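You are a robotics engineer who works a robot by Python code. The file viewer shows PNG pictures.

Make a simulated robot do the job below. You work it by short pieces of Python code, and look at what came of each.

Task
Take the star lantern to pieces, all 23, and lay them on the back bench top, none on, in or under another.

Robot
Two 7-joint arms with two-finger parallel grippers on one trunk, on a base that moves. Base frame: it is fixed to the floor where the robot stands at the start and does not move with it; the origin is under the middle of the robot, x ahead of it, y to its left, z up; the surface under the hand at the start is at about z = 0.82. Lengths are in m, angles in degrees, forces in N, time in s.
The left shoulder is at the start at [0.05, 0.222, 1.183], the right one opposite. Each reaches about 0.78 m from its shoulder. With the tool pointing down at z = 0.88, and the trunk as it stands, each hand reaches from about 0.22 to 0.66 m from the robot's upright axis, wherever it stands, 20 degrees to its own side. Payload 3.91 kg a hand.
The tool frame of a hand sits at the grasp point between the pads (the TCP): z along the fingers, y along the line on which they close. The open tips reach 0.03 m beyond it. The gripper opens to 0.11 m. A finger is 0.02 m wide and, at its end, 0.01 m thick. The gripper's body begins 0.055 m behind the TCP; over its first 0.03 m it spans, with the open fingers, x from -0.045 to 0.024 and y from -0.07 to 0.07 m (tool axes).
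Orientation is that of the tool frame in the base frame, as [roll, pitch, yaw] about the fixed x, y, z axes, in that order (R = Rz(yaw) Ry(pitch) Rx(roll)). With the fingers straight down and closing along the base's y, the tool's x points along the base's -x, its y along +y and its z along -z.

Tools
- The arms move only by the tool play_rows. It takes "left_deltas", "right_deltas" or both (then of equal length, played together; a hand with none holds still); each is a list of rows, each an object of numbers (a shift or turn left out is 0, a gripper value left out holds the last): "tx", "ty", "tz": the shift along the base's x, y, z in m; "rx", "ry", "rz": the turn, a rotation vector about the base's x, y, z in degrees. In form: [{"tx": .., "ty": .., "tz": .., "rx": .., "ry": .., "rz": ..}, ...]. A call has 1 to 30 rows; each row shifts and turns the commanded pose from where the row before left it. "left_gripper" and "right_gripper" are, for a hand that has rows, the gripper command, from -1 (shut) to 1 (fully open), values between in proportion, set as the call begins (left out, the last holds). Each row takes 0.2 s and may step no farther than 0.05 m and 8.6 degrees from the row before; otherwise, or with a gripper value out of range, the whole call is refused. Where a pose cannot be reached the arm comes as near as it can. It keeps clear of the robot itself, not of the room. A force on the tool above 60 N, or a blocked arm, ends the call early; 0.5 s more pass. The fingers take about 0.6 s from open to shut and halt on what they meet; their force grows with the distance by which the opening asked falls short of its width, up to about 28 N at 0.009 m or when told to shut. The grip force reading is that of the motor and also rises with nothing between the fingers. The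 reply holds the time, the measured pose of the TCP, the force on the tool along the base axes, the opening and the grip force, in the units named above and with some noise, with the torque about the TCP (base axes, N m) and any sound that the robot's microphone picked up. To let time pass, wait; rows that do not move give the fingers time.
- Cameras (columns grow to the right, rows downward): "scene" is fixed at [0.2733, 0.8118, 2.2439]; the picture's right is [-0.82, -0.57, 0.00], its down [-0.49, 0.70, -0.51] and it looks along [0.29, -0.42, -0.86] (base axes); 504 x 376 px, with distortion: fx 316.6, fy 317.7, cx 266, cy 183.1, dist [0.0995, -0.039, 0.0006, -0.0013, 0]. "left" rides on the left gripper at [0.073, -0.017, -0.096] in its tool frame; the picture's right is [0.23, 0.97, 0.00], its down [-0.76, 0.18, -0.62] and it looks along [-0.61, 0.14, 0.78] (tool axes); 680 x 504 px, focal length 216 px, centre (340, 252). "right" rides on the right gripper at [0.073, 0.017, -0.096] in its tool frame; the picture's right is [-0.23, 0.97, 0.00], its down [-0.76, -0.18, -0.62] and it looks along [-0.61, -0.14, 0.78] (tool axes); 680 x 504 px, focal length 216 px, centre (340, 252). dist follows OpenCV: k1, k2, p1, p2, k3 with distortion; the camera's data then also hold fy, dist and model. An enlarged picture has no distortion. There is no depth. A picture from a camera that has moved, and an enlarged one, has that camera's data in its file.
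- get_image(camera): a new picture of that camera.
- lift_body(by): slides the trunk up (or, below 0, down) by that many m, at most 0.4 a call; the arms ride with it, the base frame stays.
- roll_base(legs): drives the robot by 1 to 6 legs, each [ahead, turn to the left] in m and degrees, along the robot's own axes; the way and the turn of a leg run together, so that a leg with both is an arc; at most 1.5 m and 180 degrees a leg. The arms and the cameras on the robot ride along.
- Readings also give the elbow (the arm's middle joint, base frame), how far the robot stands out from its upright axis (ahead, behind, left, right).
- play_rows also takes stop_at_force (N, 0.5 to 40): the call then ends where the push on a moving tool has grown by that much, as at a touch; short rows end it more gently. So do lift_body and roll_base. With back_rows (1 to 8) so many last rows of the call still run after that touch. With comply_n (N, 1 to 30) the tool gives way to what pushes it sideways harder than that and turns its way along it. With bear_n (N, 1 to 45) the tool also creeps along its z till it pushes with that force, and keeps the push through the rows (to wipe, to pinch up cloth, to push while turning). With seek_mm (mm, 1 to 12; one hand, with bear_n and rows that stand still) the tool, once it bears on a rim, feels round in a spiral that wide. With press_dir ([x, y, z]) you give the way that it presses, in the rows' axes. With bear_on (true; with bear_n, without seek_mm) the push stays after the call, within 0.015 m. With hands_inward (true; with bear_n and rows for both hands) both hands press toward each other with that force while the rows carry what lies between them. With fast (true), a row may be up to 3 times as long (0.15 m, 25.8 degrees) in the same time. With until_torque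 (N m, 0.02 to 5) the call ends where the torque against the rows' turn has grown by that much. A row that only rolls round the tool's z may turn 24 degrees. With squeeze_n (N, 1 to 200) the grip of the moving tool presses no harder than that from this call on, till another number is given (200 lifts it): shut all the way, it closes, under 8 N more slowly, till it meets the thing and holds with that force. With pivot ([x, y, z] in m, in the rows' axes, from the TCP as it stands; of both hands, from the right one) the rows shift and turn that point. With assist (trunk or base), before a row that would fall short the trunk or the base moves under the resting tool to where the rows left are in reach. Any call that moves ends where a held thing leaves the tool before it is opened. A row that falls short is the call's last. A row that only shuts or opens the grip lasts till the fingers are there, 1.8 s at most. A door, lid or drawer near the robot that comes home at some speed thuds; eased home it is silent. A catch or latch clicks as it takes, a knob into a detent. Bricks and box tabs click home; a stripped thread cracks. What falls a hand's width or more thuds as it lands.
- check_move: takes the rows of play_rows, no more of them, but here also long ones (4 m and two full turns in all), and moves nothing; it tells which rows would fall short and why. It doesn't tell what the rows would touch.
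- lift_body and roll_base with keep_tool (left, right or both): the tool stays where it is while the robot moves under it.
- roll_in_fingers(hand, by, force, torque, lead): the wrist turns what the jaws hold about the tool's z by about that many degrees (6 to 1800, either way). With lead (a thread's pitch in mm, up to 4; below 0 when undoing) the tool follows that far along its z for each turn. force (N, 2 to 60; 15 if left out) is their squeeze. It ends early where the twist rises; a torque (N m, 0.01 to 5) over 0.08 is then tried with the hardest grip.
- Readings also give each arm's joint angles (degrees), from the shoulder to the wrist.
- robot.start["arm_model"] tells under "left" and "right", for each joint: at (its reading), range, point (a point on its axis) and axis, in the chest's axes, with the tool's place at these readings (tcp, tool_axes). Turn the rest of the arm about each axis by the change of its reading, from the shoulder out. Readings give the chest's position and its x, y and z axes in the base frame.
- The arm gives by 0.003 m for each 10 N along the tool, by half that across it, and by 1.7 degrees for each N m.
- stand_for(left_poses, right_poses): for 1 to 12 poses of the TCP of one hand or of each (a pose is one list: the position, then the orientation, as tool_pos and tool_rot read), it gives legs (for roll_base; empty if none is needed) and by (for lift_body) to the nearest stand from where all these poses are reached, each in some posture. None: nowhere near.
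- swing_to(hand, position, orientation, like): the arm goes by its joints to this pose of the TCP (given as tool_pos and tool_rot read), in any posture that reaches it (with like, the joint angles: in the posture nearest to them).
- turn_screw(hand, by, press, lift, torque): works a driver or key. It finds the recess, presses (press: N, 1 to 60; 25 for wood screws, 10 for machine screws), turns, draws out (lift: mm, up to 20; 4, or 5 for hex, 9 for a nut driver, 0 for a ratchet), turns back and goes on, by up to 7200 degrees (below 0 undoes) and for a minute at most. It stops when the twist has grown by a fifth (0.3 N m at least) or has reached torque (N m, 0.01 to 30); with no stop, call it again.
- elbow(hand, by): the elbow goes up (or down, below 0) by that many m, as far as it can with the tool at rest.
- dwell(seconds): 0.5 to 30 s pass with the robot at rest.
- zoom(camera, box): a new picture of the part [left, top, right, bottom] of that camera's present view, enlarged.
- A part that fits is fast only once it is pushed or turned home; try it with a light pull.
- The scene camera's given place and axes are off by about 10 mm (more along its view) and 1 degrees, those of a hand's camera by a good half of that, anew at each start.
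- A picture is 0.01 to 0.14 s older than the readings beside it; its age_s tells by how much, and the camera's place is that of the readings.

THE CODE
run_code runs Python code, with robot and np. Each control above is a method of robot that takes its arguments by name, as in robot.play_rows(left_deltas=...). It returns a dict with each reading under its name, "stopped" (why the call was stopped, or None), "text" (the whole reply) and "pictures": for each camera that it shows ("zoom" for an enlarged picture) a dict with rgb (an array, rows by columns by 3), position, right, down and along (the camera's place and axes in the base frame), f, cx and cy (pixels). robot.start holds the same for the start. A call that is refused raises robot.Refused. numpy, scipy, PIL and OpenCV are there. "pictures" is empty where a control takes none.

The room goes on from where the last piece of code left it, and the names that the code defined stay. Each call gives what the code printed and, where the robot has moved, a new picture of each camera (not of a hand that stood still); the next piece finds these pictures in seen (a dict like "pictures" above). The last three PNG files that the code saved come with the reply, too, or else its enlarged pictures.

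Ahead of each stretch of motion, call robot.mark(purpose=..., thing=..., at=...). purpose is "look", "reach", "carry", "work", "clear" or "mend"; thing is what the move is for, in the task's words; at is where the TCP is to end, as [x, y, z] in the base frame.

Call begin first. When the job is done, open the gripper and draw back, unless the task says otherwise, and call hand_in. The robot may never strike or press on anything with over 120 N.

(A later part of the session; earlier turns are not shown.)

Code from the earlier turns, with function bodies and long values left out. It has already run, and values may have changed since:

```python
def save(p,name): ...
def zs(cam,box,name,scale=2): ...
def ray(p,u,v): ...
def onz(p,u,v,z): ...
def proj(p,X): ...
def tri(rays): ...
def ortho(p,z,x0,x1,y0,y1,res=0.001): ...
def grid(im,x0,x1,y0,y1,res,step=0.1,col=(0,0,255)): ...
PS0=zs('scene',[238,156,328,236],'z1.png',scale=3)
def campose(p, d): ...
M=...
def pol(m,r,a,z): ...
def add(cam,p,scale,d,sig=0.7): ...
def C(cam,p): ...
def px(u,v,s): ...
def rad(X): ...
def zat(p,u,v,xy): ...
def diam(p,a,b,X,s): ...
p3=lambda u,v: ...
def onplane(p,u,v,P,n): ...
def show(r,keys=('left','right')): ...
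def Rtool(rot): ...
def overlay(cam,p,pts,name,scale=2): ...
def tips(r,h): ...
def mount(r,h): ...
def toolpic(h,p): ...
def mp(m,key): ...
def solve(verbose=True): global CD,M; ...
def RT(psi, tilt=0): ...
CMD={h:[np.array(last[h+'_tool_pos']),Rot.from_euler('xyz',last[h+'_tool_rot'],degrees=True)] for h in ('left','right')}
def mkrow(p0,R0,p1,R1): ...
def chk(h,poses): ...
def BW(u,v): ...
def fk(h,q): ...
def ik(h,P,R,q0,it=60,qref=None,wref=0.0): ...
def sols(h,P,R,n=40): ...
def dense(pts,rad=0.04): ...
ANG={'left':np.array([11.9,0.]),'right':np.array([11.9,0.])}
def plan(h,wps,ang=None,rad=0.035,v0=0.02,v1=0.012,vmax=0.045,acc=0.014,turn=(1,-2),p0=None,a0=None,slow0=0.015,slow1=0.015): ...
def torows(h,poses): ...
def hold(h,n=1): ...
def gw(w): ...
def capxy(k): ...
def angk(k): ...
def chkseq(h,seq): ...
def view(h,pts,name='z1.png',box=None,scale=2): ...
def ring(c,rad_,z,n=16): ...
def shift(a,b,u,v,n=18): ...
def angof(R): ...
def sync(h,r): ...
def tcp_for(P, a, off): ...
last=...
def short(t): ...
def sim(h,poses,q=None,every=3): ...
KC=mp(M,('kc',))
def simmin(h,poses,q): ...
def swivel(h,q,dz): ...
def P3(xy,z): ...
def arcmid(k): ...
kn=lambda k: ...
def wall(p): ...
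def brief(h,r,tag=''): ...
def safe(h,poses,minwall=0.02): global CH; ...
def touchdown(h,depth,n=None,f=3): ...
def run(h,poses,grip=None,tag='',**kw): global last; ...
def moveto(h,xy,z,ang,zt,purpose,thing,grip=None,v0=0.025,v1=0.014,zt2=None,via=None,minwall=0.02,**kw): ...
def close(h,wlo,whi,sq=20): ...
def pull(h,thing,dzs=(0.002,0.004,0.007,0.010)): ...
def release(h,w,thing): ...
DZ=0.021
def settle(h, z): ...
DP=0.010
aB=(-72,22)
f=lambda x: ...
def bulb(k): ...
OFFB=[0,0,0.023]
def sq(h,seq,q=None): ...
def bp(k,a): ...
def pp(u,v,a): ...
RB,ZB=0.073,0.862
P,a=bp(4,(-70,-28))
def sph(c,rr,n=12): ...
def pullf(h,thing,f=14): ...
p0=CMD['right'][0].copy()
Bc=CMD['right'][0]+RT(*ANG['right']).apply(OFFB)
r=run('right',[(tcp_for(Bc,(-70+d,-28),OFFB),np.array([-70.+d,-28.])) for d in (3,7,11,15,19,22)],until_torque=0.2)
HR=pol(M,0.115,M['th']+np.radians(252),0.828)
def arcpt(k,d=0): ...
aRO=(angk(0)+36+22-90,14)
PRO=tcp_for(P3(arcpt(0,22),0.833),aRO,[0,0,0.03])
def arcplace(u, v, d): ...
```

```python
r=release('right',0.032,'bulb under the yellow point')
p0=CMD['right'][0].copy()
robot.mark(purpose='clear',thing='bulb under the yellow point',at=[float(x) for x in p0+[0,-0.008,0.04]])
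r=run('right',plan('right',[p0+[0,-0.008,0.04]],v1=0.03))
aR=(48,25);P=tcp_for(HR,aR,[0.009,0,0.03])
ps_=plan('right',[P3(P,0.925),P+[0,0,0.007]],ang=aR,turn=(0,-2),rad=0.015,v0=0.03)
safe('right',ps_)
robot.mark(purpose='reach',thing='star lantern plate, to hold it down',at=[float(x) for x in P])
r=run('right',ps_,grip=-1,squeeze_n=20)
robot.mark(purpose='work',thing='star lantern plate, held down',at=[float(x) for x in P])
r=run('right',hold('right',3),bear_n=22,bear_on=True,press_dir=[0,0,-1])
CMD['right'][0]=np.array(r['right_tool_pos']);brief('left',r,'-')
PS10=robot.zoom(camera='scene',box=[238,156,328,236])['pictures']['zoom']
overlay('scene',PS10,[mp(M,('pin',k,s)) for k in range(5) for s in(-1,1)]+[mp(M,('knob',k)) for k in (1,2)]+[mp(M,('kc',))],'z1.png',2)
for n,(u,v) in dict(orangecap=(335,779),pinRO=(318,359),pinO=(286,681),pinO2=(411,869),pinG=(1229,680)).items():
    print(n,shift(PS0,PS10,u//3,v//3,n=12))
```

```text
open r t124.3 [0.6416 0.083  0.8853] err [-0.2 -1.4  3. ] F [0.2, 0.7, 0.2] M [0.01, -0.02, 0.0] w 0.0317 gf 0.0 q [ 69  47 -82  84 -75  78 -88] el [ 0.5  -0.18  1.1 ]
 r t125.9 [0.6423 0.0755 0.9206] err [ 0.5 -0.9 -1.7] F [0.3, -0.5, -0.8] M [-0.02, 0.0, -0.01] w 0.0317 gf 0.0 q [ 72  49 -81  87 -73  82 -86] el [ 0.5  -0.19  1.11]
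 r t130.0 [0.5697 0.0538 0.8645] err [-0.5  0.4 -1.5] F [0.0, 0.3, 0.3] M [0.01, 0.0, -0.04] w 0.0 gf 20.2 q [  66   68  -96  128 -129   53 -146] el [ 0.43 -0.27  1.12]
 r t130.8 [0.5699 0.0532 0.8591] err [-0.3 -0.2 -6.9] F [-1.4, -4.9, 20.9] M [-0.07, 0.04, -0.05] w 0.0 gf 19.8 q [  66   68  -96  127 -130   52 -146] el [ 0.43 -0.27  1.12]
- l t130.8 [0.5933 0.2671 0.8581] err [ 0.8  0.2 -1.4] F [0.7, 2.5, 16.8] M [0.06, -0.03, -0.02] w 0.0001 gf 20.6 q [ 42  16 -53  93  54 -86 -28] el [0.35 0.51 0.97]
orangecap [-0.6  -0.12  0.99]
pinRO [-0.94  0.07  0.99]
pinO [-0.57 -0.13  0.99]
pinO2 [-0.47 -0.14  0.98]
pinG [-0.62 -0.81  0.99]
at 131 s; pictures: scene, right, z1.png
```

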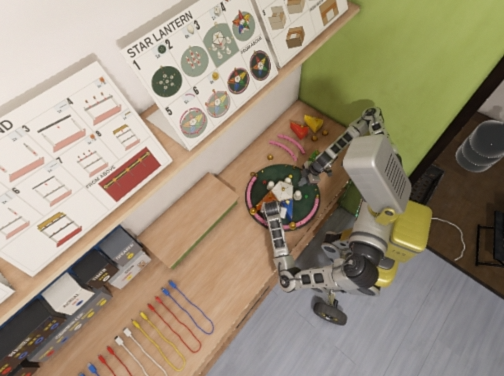

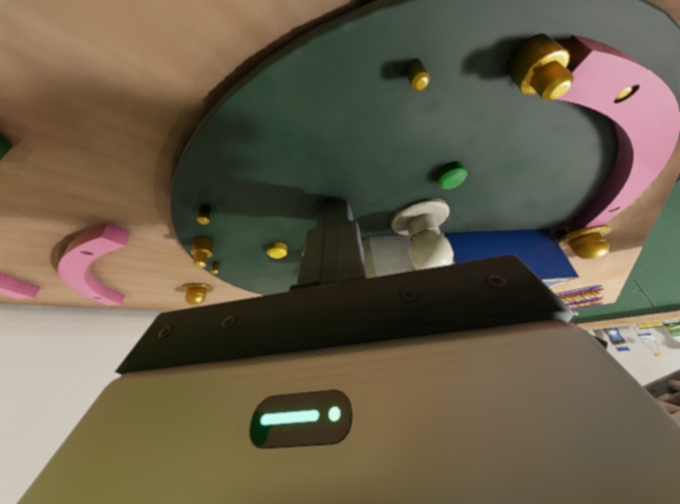

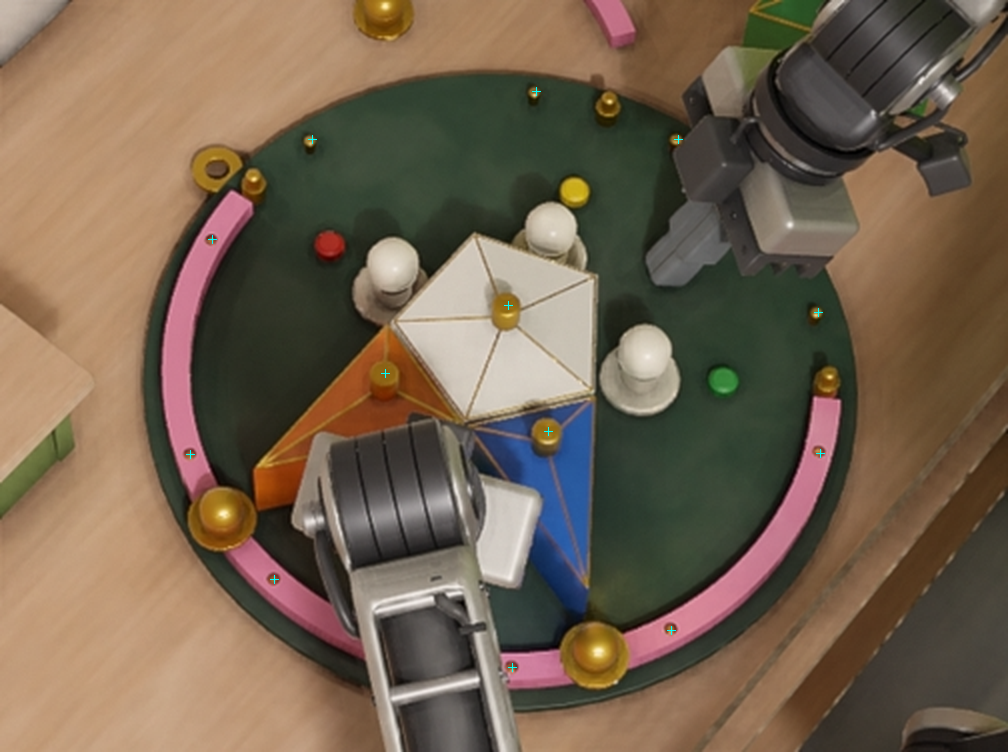

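```python
M['cx']+=0.0008;M['cy']+=0.0002;M['th']+=np.radians(0.1)
CMD['left'][0]=np.array([0.5935,0.2675,0.854])
p0=CMD['left'][0].copy()
robot.mark(purpose='clear',thing='star lantern plate',at=[float(x) for x in p0+[0,0.008,0.035]])
r=run('left',plan('left',[p0+[-0.002,0.008,0.035]],v1=0.03,v0=0.03))
sync('left',r);CMD['left'][1]=RT(*aB);ANG['left']=np.array(aB,float)
r=moveto('left',capxy(2),0.878,(-41,0),0.93,'reach','gold cap at the blue point',grip=gw(0.042),rad=0.025,minwall=-1)
PL6=view('left',ring(capxy(2),0.0175,M['zf'])+tips(r,'left'),box=[240,130,440,280],scale=1)
```

```text
l t132.4 [0.5907 0.2751 0.8846] err [-0.8 -0.4 -4.4] F [0.1, 0.3, 0.0] M [0.0, 0.01, -0.01] w 0.0001 gf 21.2 q [ 44  17 -51  96  56 -90 -27] el [0.36 0.52 0.98]
reach l t134.7 [0.4898 0.2744 0.8777] err [ 0.7 -0.9 -0.3] F [0.0, -0.6, -0.4] M [0.03, 0.02, 0.02] w 0.0422 gf 0.0 q [  56   20  -76  111   60 -102   31] el [0.38 0.54 1.01]
at 135 s; pictures: scene, left, z1.png
```

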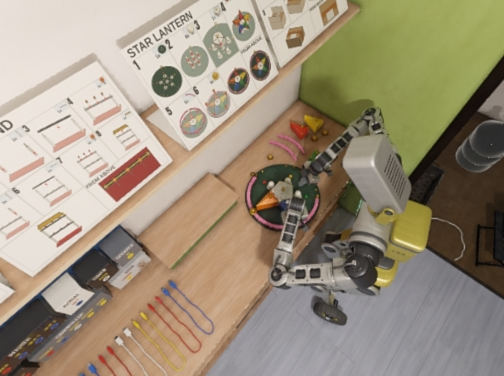

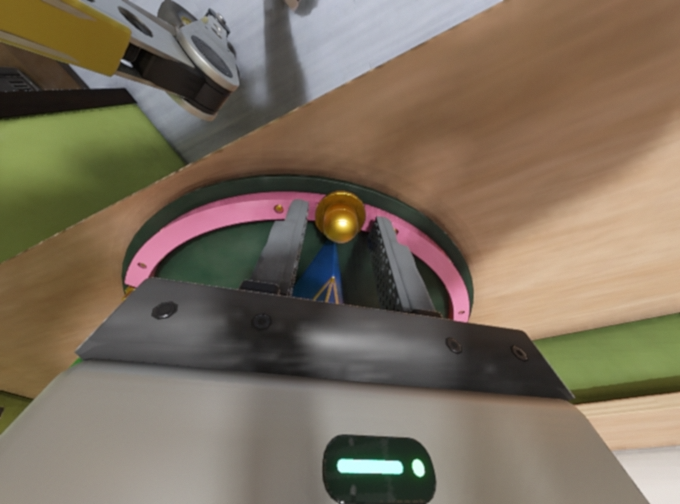

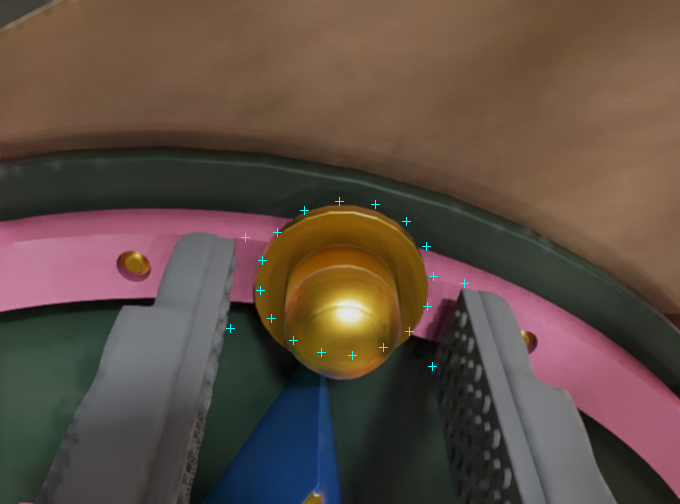

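```python
def docap(h,name,xy,ang):
    r=close(h,0.018,0.028);zg=r[h+'_tool_pos'][2]
    r=pull(h,name)
    if abs(r[h+'_force'][2])>2.5: raise RuntimeError('still held')
    r=moveto(h,xy,zg-DZ+0.002,ang,0.925,'carry',name,zt2=0.905,v0=0.012,v1=0.01,rad=0.028)
    return release(h,0.04,name)
r=docap('left','gold cap at the blue point',BW(-.015,.385),(0,0))
r=moveto('left',capxy(1),0.8775,(42,0),0.91,'reach','gold cap at the orange point',zt2=0.925,rad=0.025)
r=docap('left','gold cap at the orange point',BW(-.02,.325),(25,0))
```

```text
close l t136.0 [0.4896 0.2749 0.8777] err [ 0.5 -0.4 -0.3] F [-1.3, -0.3, 0.4] M [0.05, -0.01, -0.02] w 0.0211 gf 18.1 q [  55   20  -75  111   60 -102   31] el [0.39 0.54 1.01]
pull l t137.8 [0.489  0.2747 0.8875] err [-0.1 -0.6 -0.5] F [-1.5, 0.5, -0.1] M [-0.02, 0.01, -0.02] w 0.0211 gf 18.1 q [  59   21  -77  112   64 -101   33] el [0.39 0.54 1.03]
    !! ['heard: pop']
     other F [-3.8, -4.4, 20.7]
carry l t140.9 [0.6401 0.5474 0.8589] err [ 0.5 -0.1  0.2] F [-0.4, 0.0, -1.0] M [0.0, -0.03, 0.01] w 0.0211 gf 18.1 q [ 64  36 -68  68  69 -87  16] el [0.36 0.61 1.07]
open l t141.5 [0.6403 0.5469 0.8581] err [ 0.7 -0.6 -0.6] F [-0.5, 0.2, -1.4] M [-0.03, -0.01, 0.0] w 0.0398 gf 0.1 q [ 64  36 -68  68  69 -87  17] el [0.36 0.61 1.07]
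reach l t144.0 [0.6849 0.3218 0.8771] err [-1.   0.7 -0.4] F [-0.6, 0.7, 0.3] M [-0.01, 0.0, -0.03] w 0.0398 gf 0.1 q [ 67   5 -68  57  60 -93  77] el [0.44 0.47 1.06]
close l t145.5 [0.6851 0.3222 0.8772] err [-0.8  1.1 -0.3] F [-2.3, 0.9, 0.1] M [-0.02, 0.05, 0.02] w 0.0214 gf 16.6 q [ 67   5 -68  56  60 -93  77] el [0.44 0.47 1.06]
pull l t146.6 [0.6844 0.3224 0.8874] err [-1.5  1.3 -0.1] F [0.4, -0.3, 0.4] M [-0.02, 0.01, -0.02] w 0.0214 gf 16.8 q [ 68   6 -68  58  61 -94  78] el [0.44 0.47 1.07]
    !! ['heard: pop']
     other F [-3.5, -3.9, 22.0]
carry l t149.0 [0.6292 0.4893 0.8585] err [0.1 1.1 0.3] F [-0.3, 0.2, -0.6] M [0.01, -0.02, -0.02] w 0.0214 gf 17.2 q [ 61  33 -67  76  65 -90  52] el [0.36 0.6  1.05]
open l t149.6 [0.63   0.4892 0.8579] err [ 0.9  1.  -0.3] F [0.0, 0.5, 0.7] M [0.01, -0.01, 0.0] w 0.0404 gf 0.1 q [ 61  33 -67  76  65 -90  52] el [0.36 0.6  1.05]
at 150 s; pictures: scene, left
```

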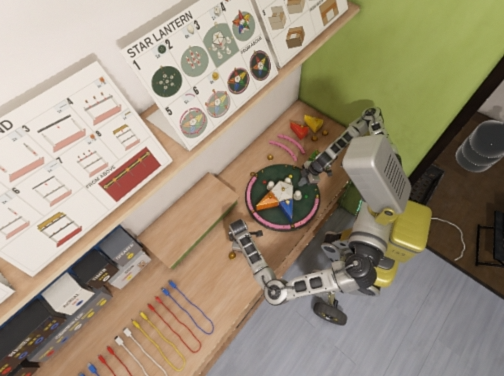

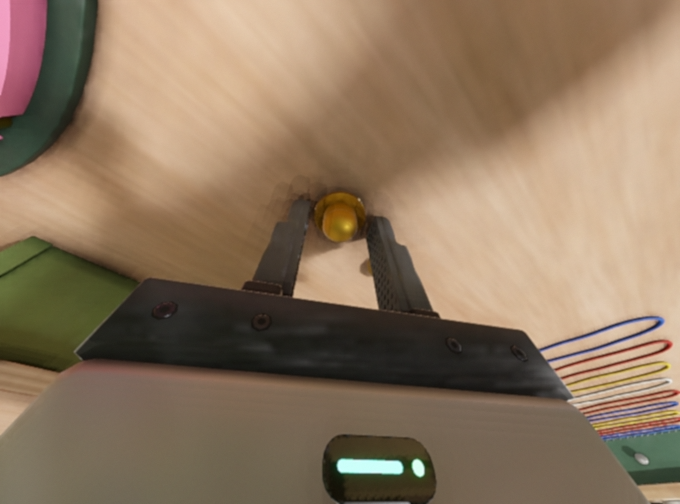

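```python
aRO=(angk(0)+36+19-90,12)
PRO=tcp_for(P3(arcpt(0,19),0.8328),aRO,[0,0,0.03])
r=moveto('left',PRO[:2],PRO[2],aRO,0.925,'reach','pink arc between red and orange',zt2=0.945,rad=0.025,grip=gw(0.04))
```

```text
reach l t152.8 [0.7239 0.2983 0.8621] err [-0.7 -0.4 -0. ] F [0.5, -1.1, 0.0] M [0.03, 0.01, 0.03] w 0.0404 gf 0.0 q [ 68   3 -72  50  64 -76  -8] el [0.44 0.46 1.07]
at 153 s; pictures: scene, left
```

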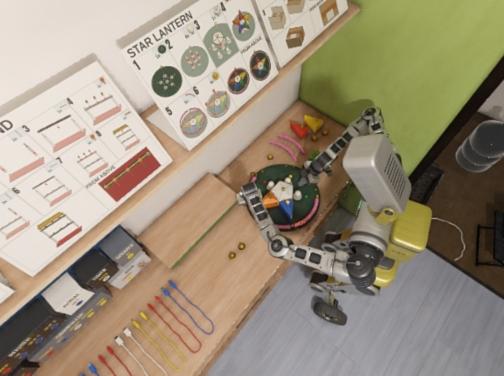

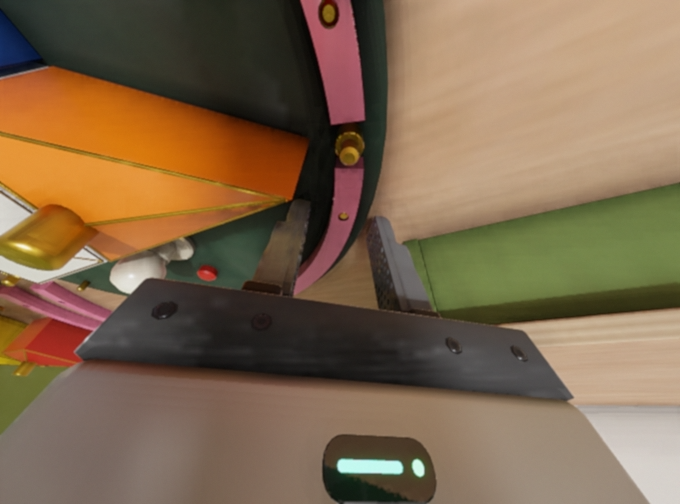

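```python
r=close('left',0.011,0.019,sq=28);zg=r['left_tool_pos'][2]
r=pull('left','pink arc between red and orange',dzs=(0.002,0.005,0.009,0.014,0.02))
p=robot.zoom(camera='scene',box=[228,160,288,205])['pictures']['zoom']
overlay('scene',p,[mp(M,('pin',0,1))+[0,0,0.02],mp(M,('pin',1,-1))+[0,0,.02],mp(M,('pin',0,1))],'z1.png',2)
```

```text
close l t153.4 [0.724  0.299  0.8625] err [-0.6  0.3  0.4] F [-3.7, -0.3, 0.3] M [-0.02, 0.06, -0.44] w 0.0136 gf 27.8 q [ 68   3 -72  50  64 -76  -8] el [0.44 0.46 1.07]
pull l t154.7 [0.7243 0.2989 0.8811] err [-0.3  0.2 -1. ] F [0.7, -0.2, -0.3] M [-0.02, 0.01, -0.02] w 0.0135 gf 27.9 q [ 69   4 -71  52  64 -78  -7] el [0.44 0.47 1.07]
     other F [-2.8, -4.3, 21.3]
at 155 s; pictures: scene, left, z1.png
```

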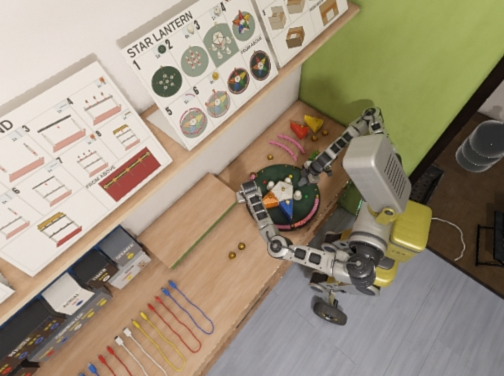

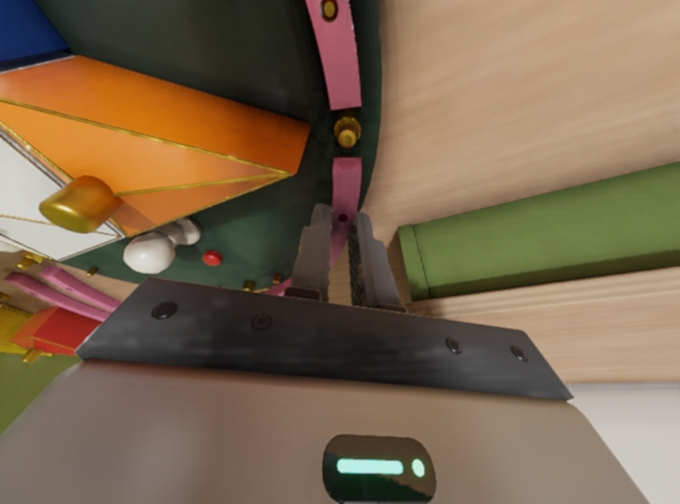

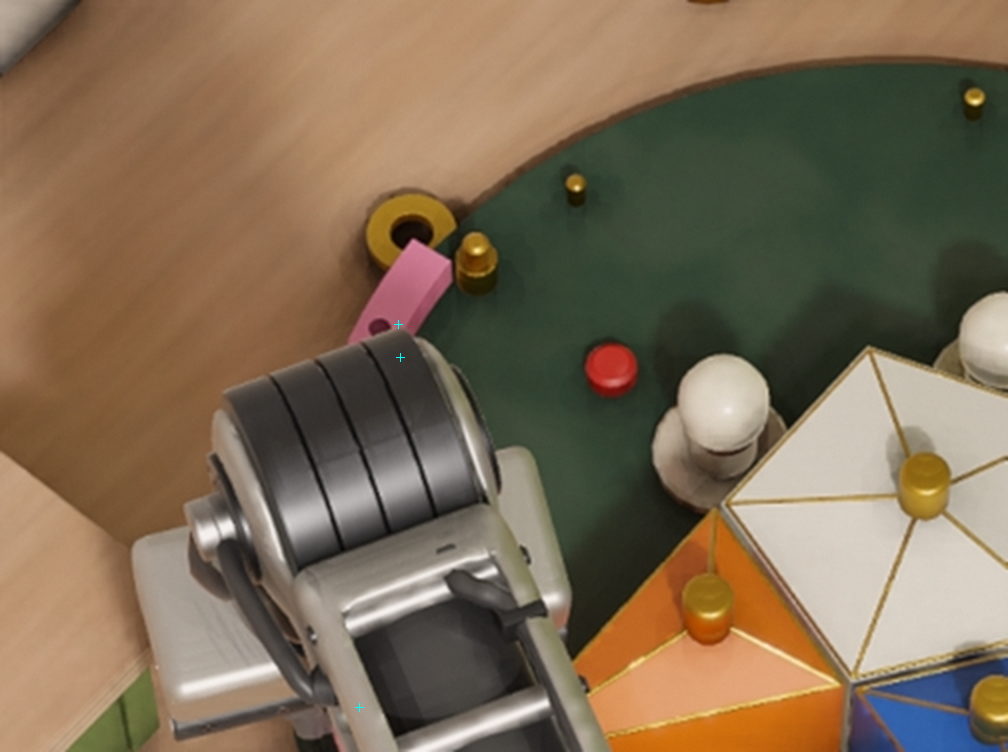

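```python
aP=(aRO[0]+51,12)
Pl=tcp_for(P3(arcplace(-.075,.570,20),0.8328-DP),aP,[0,0,0.03])
r=moveto('left',Pl[:2],Pl[2]+0.006,aP,0.975,'carry','pink arc between red and orange',zt2=0.92,v0=0.02,v1=0.012,rad=0.028)
r=touchdown('left',0.009)
r=release('left',0.032,'pink arc between red and orange')
r=moveto('left',arcpt(1),0.8612,(angk(1)+36-90,0),0.91,'reach','pink arc between orange and blue',zt2=0.915,rad=0.025)
r=close('left',0.011,0.019);zg=r['left_tool_pos'][2]
r=pull('left','pink arc between orange and blue')
PS11=zs('scene',[170,200,290,300],'z1.png')
```

```text
carry l t158.6 [0.5314 0.7317 0.8589] err [0.1 0.5 0.8] F [1.2, 0.0, 0.4] M [0.01, 0.05, -0.01] w 0.0135 gf 28.2 q [ 50  69 -61  80  76 -67  10] el [0.21 0.69 1.1 ]
touch l t159.8 [0.5316 0.7306 0.8537] err [ 0.3 -0.6  4.6] F [1.2, -0.5, 1.3] M [0.01, 0.03, 0.02] w 0.0135 gf 27.7 q [ 49  68 -61  80  75 -67  10] el [0.21 0.69 1.1 ]
    !! ["stopped in row 3 (left hand): the force on the tool changed by as much as was asked; the commanded pose now lies on the row's line, as far along as the tool got"]
open l t160.3 [0.5317 0.7297 0.8535] err [ 0.4 -1.5 -0.2] F [0.6, -0.2, -0.2] M [0.01, -0.03, 0.03] w 0.0323 gf 0.1 q [ 49  68 -61  81  75 -66  10] el [0.21 0.69 1.1 ]
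reach l t163.7 [0.5795 0.3304 0.8615] err [-0.5  0.1  0.3] F [-0.7, -0.4, -0.1] M [-0.04, -0.03, -0.01] w 0.0323 gf 0.1 q [ 58  22 -72  92  61 -96  66] el [0.39 0.55 1.03]
close l t165.0 [0.5795 0.3304 0.8617] err [-0.5  0.1  0.5] F [0.3, -2.0, 0.1] M [-0.04, -0.01, 0.01] w 0.0143 gf 15.7 q [ 58  22 -72  92  61 -96  65] el [0.39 0.55 1.03]
pull l t166.2 [0.5796 0.3315 0.8711] err [-0.4  1.2 -0.1] F [0.2, -1.9, -0.8] M [-0.05, -0.01, 0.02] w 0.0143 gf 15.8 q [ 59  22 -71  93  61 -97  66] el [0.39 0.55 1.03]
     other F [-2.7, -5.7, 20.7]
at 166 s; pictures: scene, left, z1.png
```

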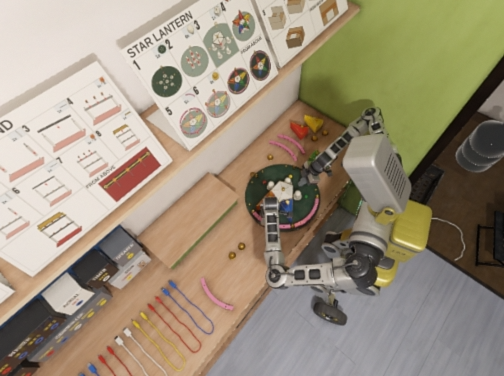

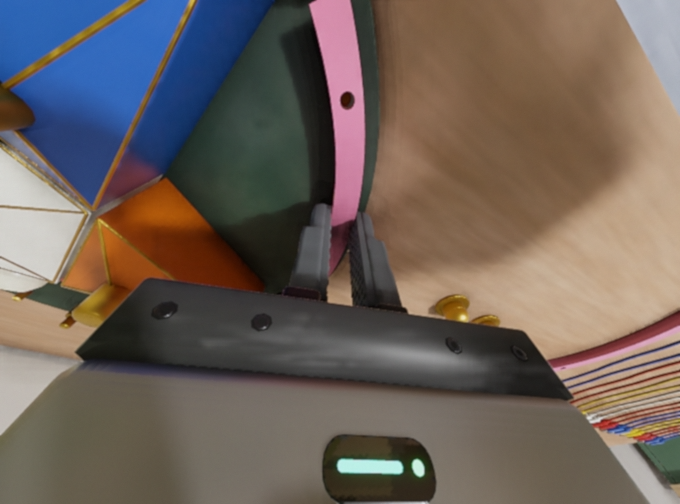

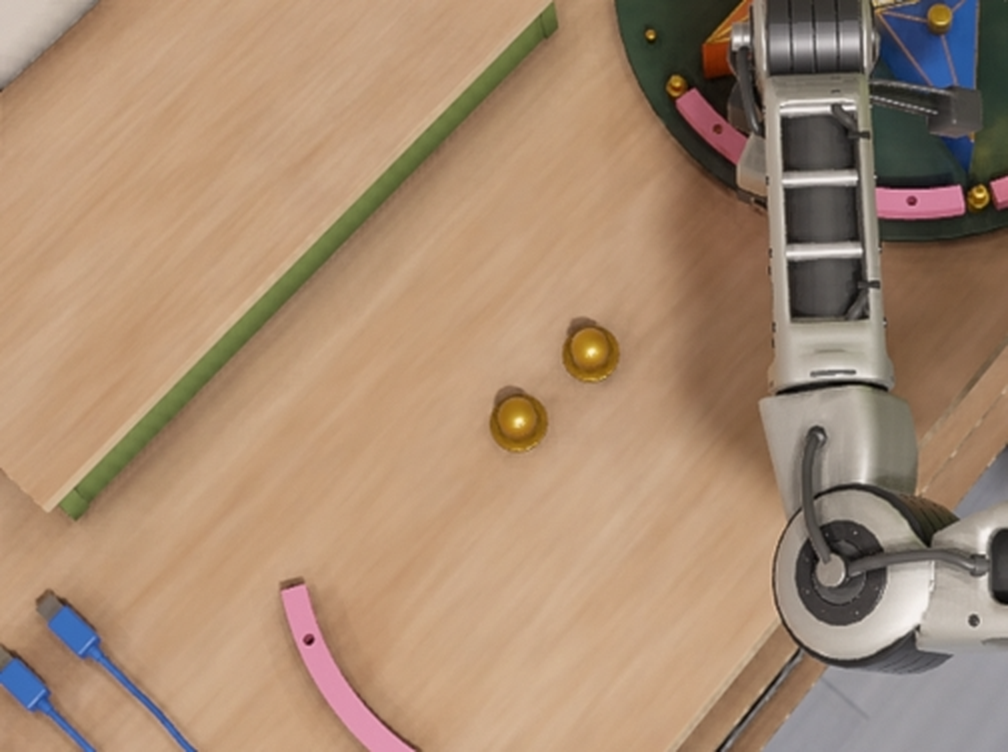

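```python
r=moveto('left',BW(-.075,.514),zg-DP+0.002,(-5.3,0),0.925,'carry','pink arc between orange and blue',zt2=0.91,v0=0.012,v1=0.01,rad=0.028)
r=release('left',0.032,'pink arc between orange and blue')
r=moveto('left',arcpt(2),0.8612,(angk(2)+36-270,0),0.92,'reach','pink arc between blue and green',zt2=0.925,rad=0.025,via=[[0.47,0.33,0.935]])
r=close('left',0.011,0.019);zg=r['left_tool_pos'][2]
r=pull('left','pink arc between blue and green')
```

```text
carry l t169.3 [0.5926 0.6821 0.854 ] err [0.8 0.6 0.3] F [1.2, 0.1, -0.5] M [-0.02, -0.01, -0.02] w 0.0143 gf 16.4 q [ 60  49 -63  62  71 -84  -7] el [0.31 0.65 1.08]
open l t170.0 [0.5923 0.6816 0.8543] err [0.5 0.1 0.6] F [0.0, -0.2, 1.0] M [0.01, -0.01, 0.02] w 0.0319 gf 0.2 q [ 60  49 -63  63  71 -84  -7] el [0.31 0.65 1.08]
reach l t174.1 [0.4482 0.1784 0.8605] err [ 0.7  0.9 -0.7] F [0.4, 0.4, 0.4] M [0.01, -0.02, -0.03] w 0.0319 gf 0.0 q [ 65   5 -94 106  64 -92  -4] el [0.43 0.47 1.05]
close l t175.1 [0.4484 0.1781 0.861 ] err [ 0.9  0.6 -0.2] F [-1.3, 0.6, 1.8] M [0.02, 0.02, 0.03] w 0.0137 gf 16.4 q [ 65   5 -94 106  64 -92  -4] el [0.43 0.46 1.05]
pull l t176.2 [0.4476 0.178  0.871 ] err [ 0.1  0.5 -0.2] F [-0.4, -0.1, -0.2] M [-0.03, 0.05, -0.01] w 0.0137 gf 16.2 q [ 66   5 -93 107  65 -93  -4] el [0.43 0.47 1.06]
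     other F [-1.3, -4.7, 21.1]
at 176 s; pictures: scene, left
```

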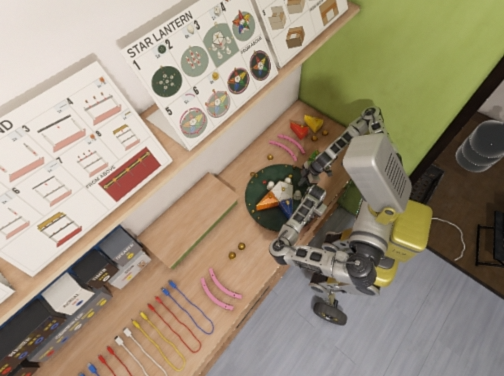

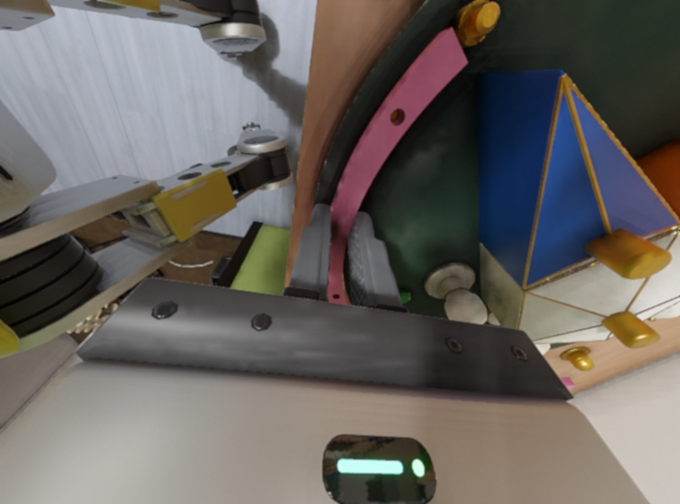

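```python
xy=BW(-.075,.427);p0=CMD['left'][0]
ps_=plan('left',[P3(p0,0.91),[0.445,0.30,0.945],P3(xy,0.92),P3(xy,zg-DP+0.002)],ang=(-5.3,0),v0=0.012,v1=0.01,rad=[0.02,0.04,0.028],turn=(3,-2))
safe('left',ps_)
robot.mark(purpose='carry',thing='pink arc between blue and green',at=[float(x) for x in ps_[-1][0]])
r=run('left',ps_)
r=release('left',0.032,'pink arc between blue and green')
r=moveto('left',kn(1),0.921,(-15,0),0.93,'reach','orange star point',zt2=0.97,rad=0.028)
r=close('left',0.010,0.018);zg=r['left_tool_pos'][2]
r=pull('left','orange star point')
PS11=zs('scene',[170,200,300,320],'z1.png')
```

```text
l t180.7 [0.583  0.5946 0.8529] err [-0.7 -0.3 -0.1] F [-0.3, 0.0, 1.3] M [-0.02, 0.06, 0.01] w 0.0137 gf 16.1 q [ 63  50 -75  80  74 -82  12] el [0.31 0.66 1.09]
open l t181.2 [0.5835 0.5953 0.8532] err [-0.2  0.4  0.2] F [-0.4, -0.3, -0.3] M [0.04, 0.02, 0.0] w 0.0322 gf 0.1 q [ 63  50 -75  80  74 -81  11] el [0.31 0.65 1.09]
reach l t184.4 [0.6479 0.2305 0.9189] err [ 0.  -0.6 -2.1] F [1.5, 0.4, 0.3] M [-0.02, -0.02, 0.0] w 0.0322 gf 0.1 q [ 75   0 -80  65  72 -92  37] el [0.46 0.44 1.1 ]
close l t185.5 [0.6479 0.2303 0.9193] err [ 0.  -0.8 -1.7] F [0.7, -1.6, -0.6] M [0.02, -0.03, 0.0] w 0.0138 gf 15.8 q [ 75   0 -80  65  72 -92  37] el [0.46 0.45 1.11]
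pull l t186.6 [0.6482 0.2322 0.932 ] err [0.3 1.1 1. ] F [0.5, 0.2, -0.8] M [0.01, 0.01, -0.03] w 0.0137 gf 16.3 q [ 76   0 -79  66  73 -94  37] el [0.45 0.45 1.11]
    !! ['heard: pop']
     other F [-3.2, -3.9, 21.0]
at 187 s; pictures: scene, left, z1.png
```

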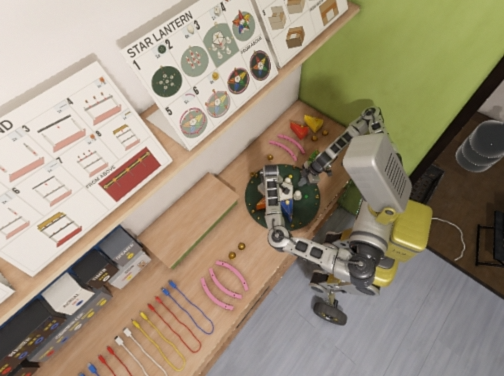

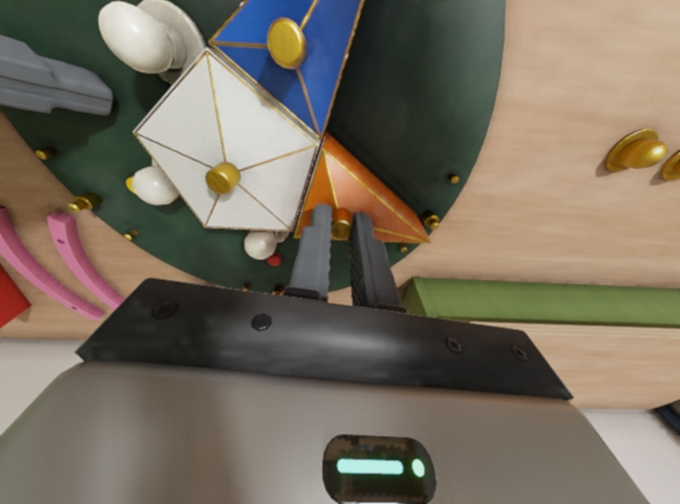

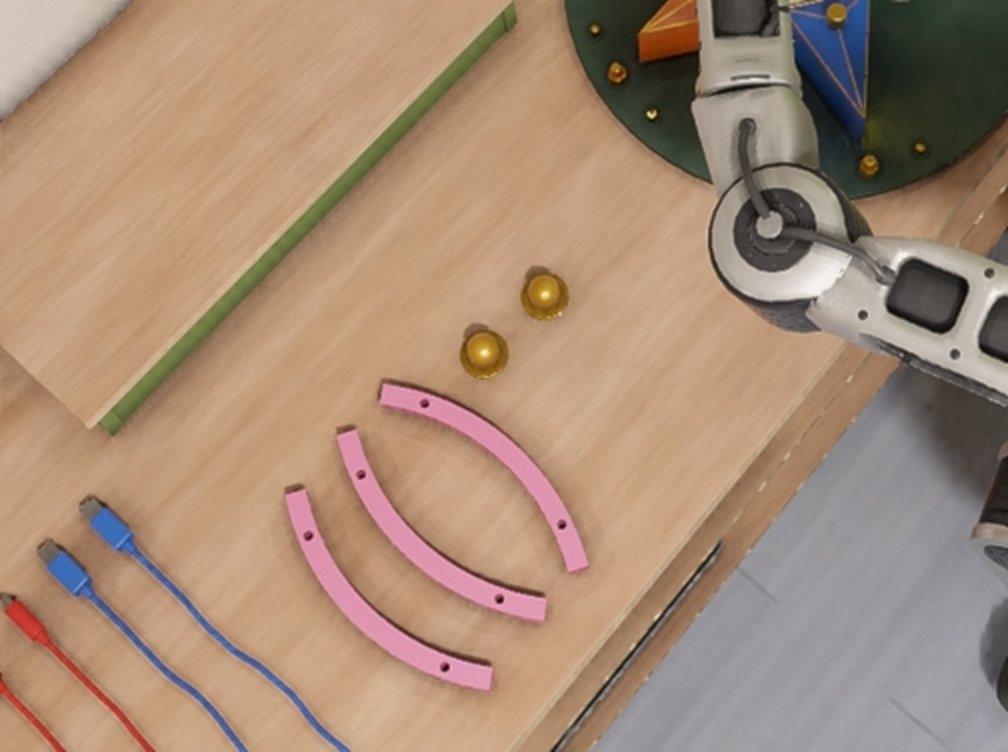

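```python
def carrypoint(h,name,xy,ang,zg,w=0.034):
    r=moveto(h,xy,zg-DP+0.002,ang,0.995,'carry',name,zt2=0.965,v0=0.012,v1=0.01,rad=0.028,slow0=0.035)
    return release(h,w,name)
r=carrypoint('left','orange star point',BW(0.065,0.242),(3,0),zg)
r=moveto('left',kn(2),0.9215,(-25,0),0.96,'reach','blue star point',zt2=0.965,rad=0.028)
r=close('left',0.010,0.018);zg=r['left_tool_pos'][2]
r=pull('left','blue star point')
if abs(r['left_force'][2])>2.5: raise RuntimeError('still held')
r=carrypoint('left','blue star point',BW(-0.085,0.24),(11,0),zg)
KC=mp(M,('kc',))
for psi in (-15,-42,-132):
    print(psi,short(chkseq('left',[(P3(CMD['left'][0],.965),ANG['left']),(P3(KC,.965),(psi,0)),(P3(KC,.92),(psi,0)),(P3(KC,.995),(psi,0))])))
```

```text
carry l t189.4 [0.7058 0.4004 0.9118] err [-0.2  2.7  0.5] F [-1.0, 0.7, 1.0] M [-0.01, -0.01, -0.01] w 0.0138 gf 15.8 q [ 76  13 -76  54  72 -90  30] el [0.44 0.51 1.11]
open l t190.0 [0.7061 0.4006 0.9115] err [0.1 2.9 0.2] F [-0.2, -0.2, -0.1] M [0.02, 0.03, -0.03] w 0.0338 gf 0.0 q [ 76  13 -76  53  72 -90  30] el [0.44 0.51 1.11]
reach l t192.5 [0.5618 0.2119 0.9221] err [-1.1  0.5  0.6] F [-0.4, -0.4, -0.3] M [0.01, 0.03, -0.01] w 0.0338 gf 0.1 q [ 72   6 -82  90  72 -96  45] el [0.45 0.47 1.09]
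close l t194.0 [0.5607 0.2112 0.9189] err [-2.2 -0.2 -2.6] F [-0.8, 1.5, 0.2] M [0.02, 0.04, -0.02] w 0.0138 gf 16.8 q [ 72   6 -82  89  72 -96  45] el [0.45 0.47 1.09]
pull l t195.5 [0.5622 0.2129 0.9322] err [-0.7  1.5  0.7] F [-0.7, 0.1, -0.2] M [-0.03, 0.0, 0.01] w 0.0138 gf 16.8 q [ 73   6 -81  90  73 -97  45] el [0.45 0.47 1.09]
    !! ['heard: pop']
     other F [-4.0, -3.7, 21.4]
carry l t198.6 [0.5555 0.4104 0.9117] err [-1.   0.8  0.8] F [0.2, 0.2, 4.9] M [0.0, 0.1, 0.0] w 0.0138 gf 17.0 q [ 70  39 -79 103  75 -92  62] el [0.36 0.62 1.1 ]
open l t199.9 [0.5569 0.4102 0.9119] err [0.4 0.6 1. ] F [0.3, 0.4, -1.1] M [0.02, 0.01, 0.01] w 0.0338 gf 0.1 q [ 70  39 -79 103  75 -92  62] el [0.36 0.62 1.1 ]
-15 OK
-42 OK
-132 OK
at 200 s; pictures: scene, left
```

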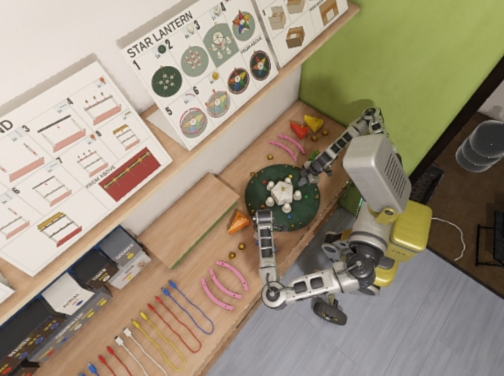

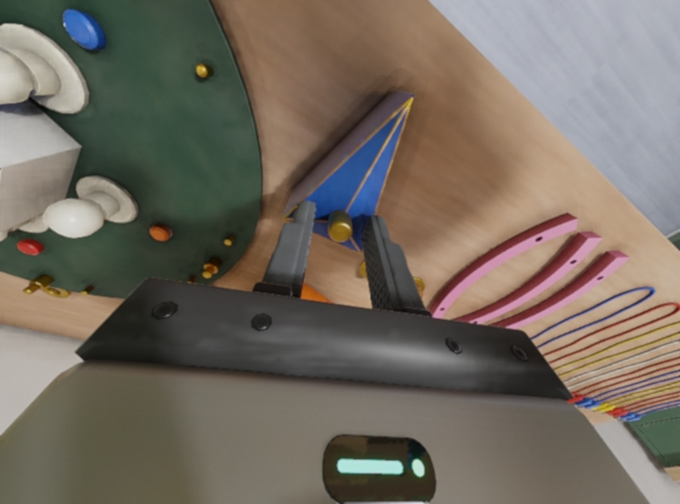

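```python
r=moveto('left',KC[:2],0.9215,(-42,0),0.96,'reach','star centre',zt2=0.965,rad=0.028)
r=close('left',0.010,0.018,sq=24);zg=r['left_tool_pos'][2]
r=pull('left','star centre')
if abs(r['left_force'][2])>2.5: raise RuntimeError('still held')
r=moveto('left',BW(-0.122,0.342),zg-DP+0.003,(-42,0),1.015,'carry','star centre',zt2=1.01,v0=0.012,v1=0.01,rad=0.028,slow0=0.04)
r=release('left',0.04,'star centre')
PS12=zs('scene',[238,156,328,236],'z1.png')
```

```text
reach l t202.7 [0.6179 0.1621 0.9225] err [-1.1 -0.7  1. ] F [-0.5, 0.1, -0.1] M [0.01, -0.02, 0.03] w 0.0338 gf 0.0 q [ 77  -8 -84  65  75 -91  19] el [0.46 0.4  1.11]
close l t203.8 [0.6178 0.1645 0.9224] err [-1.2  1.7  0.9] F [0.7, 0.3, 1.1] M [0.03, -0.05, -0.01] w 0.0139 gf 21.9 q [ 77  -8 -84  66  75 -91  19] el [0.46 0.41 1.11]
    !! ['heard: pop']
pull l t205.0 [0.6188 0.1637 0.9311] err [-0.2  0.9 -0.4] F [-0.9, 0.7, -0.7] M [-0.02, 0.01, 0.0] w 0.0139 gf 21.8 q [ 78  -8 -85  66  76 -91  19] el [0.46 0.41 1.12]
     other F [-3.1, -2.6, 22.6]
carry l t208.9 [0.5281 0.5151 0.9147] err [-1.   0.5 -0.7] F [-0.2, -0.3, -0.3] M [0.0, 0.02, 0.0] w 0.0139 gf 22.2 q [ 70  56 -78 106  78 -88  -5] el [0.29 0.67 1.12]
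open l t209.5 [0.5284 0.5151 0.9143] err [-0.7  0.5 -1.1] F [-0.2, 0.3, -0.2] M [0.02, -0.01, 0.02] w 0.0397 gf 0.1 q [ 69  56 -78 106  78 -88  -5] el [0.29 0.67 1.12]
at 210 s; pictures: scene, left, z1.png
```

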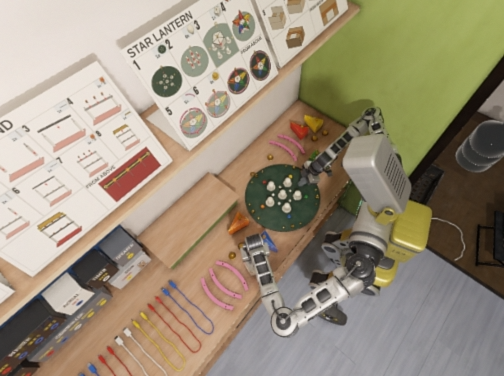

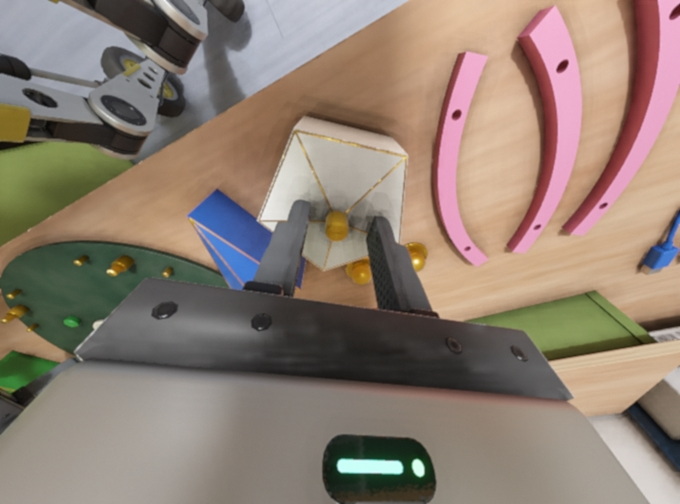

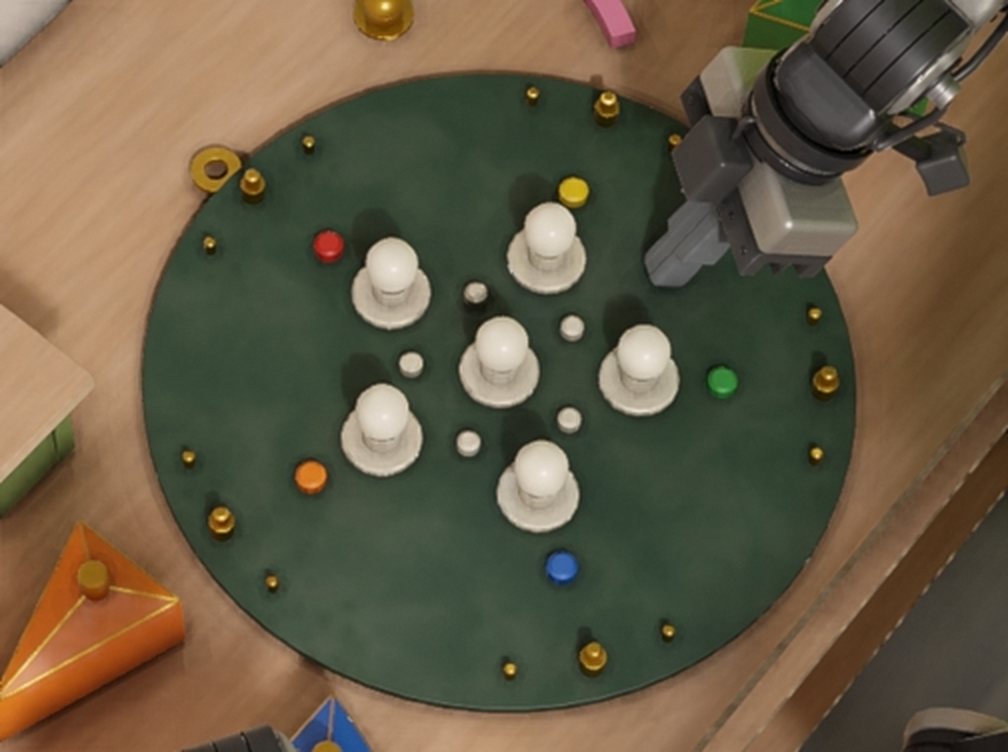

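```python
def blobfit(p,cam,ks,guess=None):
    q=C(cam,p);im=p['rgb'].astype(float);out={}
    return out
S12=C('scene',PS12)
obs={0:(392,263),4:(549,228),3:(645,351),2:(541,467),1:(382,410),5:(502,344)}
def bulb(k): return pol(M,RB if k<5 else 0,M['th']+k*2*np.pi/5,ZB)
for k,uv in obs.items(): print(k,(onz(S12,*px(*uv,2),0.8605)-bulb(k))*1000)
for n,(u,v) in dict(postR=(253,183),postY=(607,105),postG=(826,380),ring=(215,168),red=(328,245),green=(722,381)).items(): print(n,shift(PS10,PS12,u//2,v//2,n=10))
```

```text
0 [ 1.5614 -0.0204 -1.5   ]
4 [ 1.1777 -0.8108 -1.5   ]
3 [-1.1851 -0.5269 -1.5   ]
2 [-0.5178  1.155  -1.5   ]
1 [ 0.8707  1.3283 -1.5   ]
5 [-0.2696  0.9813 -1.5   ]
postR [-0.6   0.23  0.68]
postY [-0.44  0.2   0.94]
postG [-0.52  0.03  0.74]
ring [-0.56  0.15  0.98]
red [-0.46  0.63  0.9 ]
green [-0.44  0.14  0.99]
at 210 s; pictures: none, as the robot has not moved
```

```python
RB=0.0741;M['cx']+=0.0003;M['cy']+=0.0004
ZG=0.883
Bp=bulb(1)
r=moveto('left',Bp[:2],ZG+0.02,(-195,0),0.96,'reach','bulb under the orange point',zt2=0.95,rad=0.025,v1=0.02)
PL7=view('left',sph(bulb(1),0.0133)+[bulb(k) for k in range(6)]+tips(r,'left'),box=[240,110,440,260],scale=1)
print(r['text'].split('\n')[-3:],[l for l in r['text'].split('\n') if 'allow' in l])
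```

```text
reach l t214.5 [0.6474 0.2319 0.902 ] err [-0.7  0.5 -1. ] F [-0.7, 0.7, -0.4] M [-0.03, 0.0, -0.01] w 0.0397 gf 0.1 q [  77    0  -87   64   77  -87 -143] el [0.46 0.45 1.11]
['chest position: [0.1639, 0.1792, 1.1795]', 'chest axes: [[0.9791, 0.2035, 0.0017], [-0.2035, 0.9791, -0.0006], [-0.0017, 0.0002, 1.0]]', 'stops so far: 2'] ["left joints allow a turn about the tool's z of: [30.0, -340.0]"]
at 215 s; pictures: scene, left, z1.png
```

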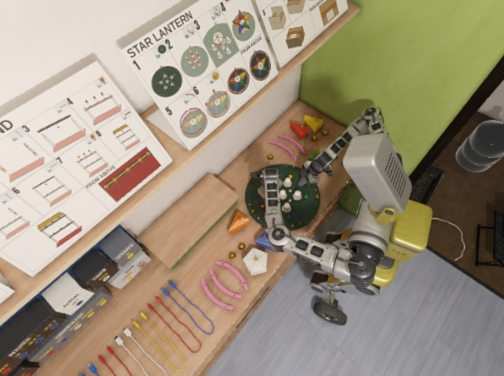

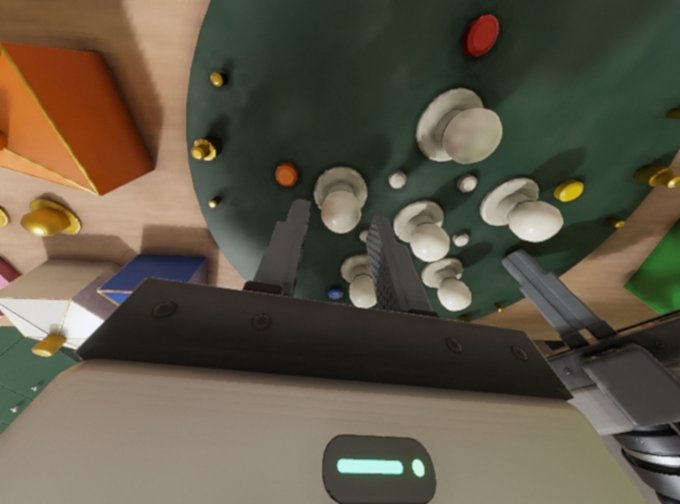

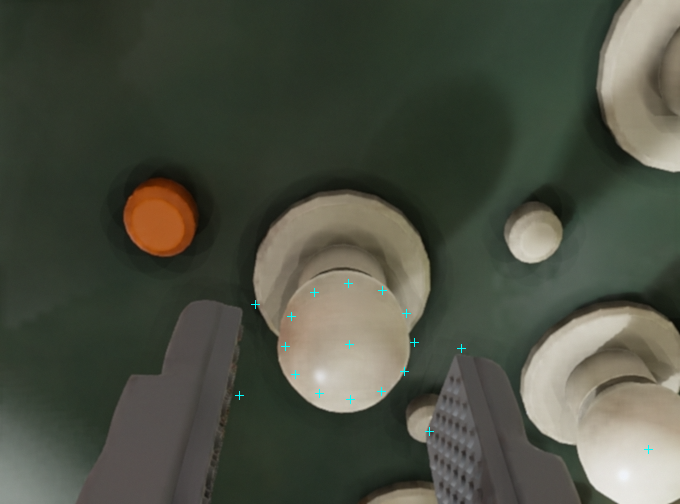

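```python
robot.mark(purpose='reach',thing='bulb under the orange point',at=[float(Bp[0]),float(Bp[1]),ZG])
r=run('left',plan('left',[P3(Bp,ZG)]))
r=close('left',0.02,0.03,sq=20)
robot.mark(purpose='work',thing='bulb under the orange point',at=[float(Bp[0]),float(Bp[1]),ZG])
def twist(h,steps,dz=0,**kw):
    p=CMD[h][0].copy();a=ANG[h].copy();tot=sum(steps);c=np.cumsum(steps)
    return run(h,[(p+[0,0,dz*x/tot],a+[x,0]) for x in c],tag='twist',**kw)
r=twist('left',[4,8,12,16,16,16,12,6],until_torque=0.3)
r=robot.dwell(seconds=0.5);last=r;brief('left',r);brief('right',r,'-')
```

```text
l t215.6 [0.6467 0.2316 0.882 ] err [-1.4  0.2 -1. ] F [-0.1, -1.1, 0.3] M [0.03, -0.01, 0.02] w 0.0397 gf 0.1 q [  75    0  -88   62   76  -85 -143] el [0.45 0.44 1.1 ]
close l t216.7 [0.6471 0.2318 0.8818] err [-1.   0.4 -1.2] F [0.9, 1.5, -0.4] M [0.09, -0.06, -0.02] w 0.0251 gf 17.0 q [  75    0  -88   62   76  -85 -143] el [0.45 0.44 1.1 ]
twist l t219.1 [0.6471 0.2316 0.8824] err [-1.   0.2 -0.6] F [1.3, -2.4, 0.0] M [0.03, 0.09, 0.0] w 0.0251 gf 16.6 q [ 72   0 -83  63  71 -88 -54] el [0.45 0.45 1.09]
 l t219.6 [0.6471 0.2316 0.8824] err [-1.   0.2 -0.6] F [0.7, -3.1, 0.1] M [-0.02, 0.05, -0.02] w 0.0251 gf 16.7 q [ 72   0 -83  63  71 -88 -54] el [0.45 0.45 1.09]
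- r t219.6 [0.5704 0.0537 0.8591] err [0.5 0.5 0. ] F [-1.2, -1.9, 22.1] M [-0.02, -0.03, -0.03] w 0.0 gf 20.5 q [  65   68  -96  127 -131   51 -146] el [ 0.43 -0.27  1.12]
at 220 s; pictures: scene, left
```

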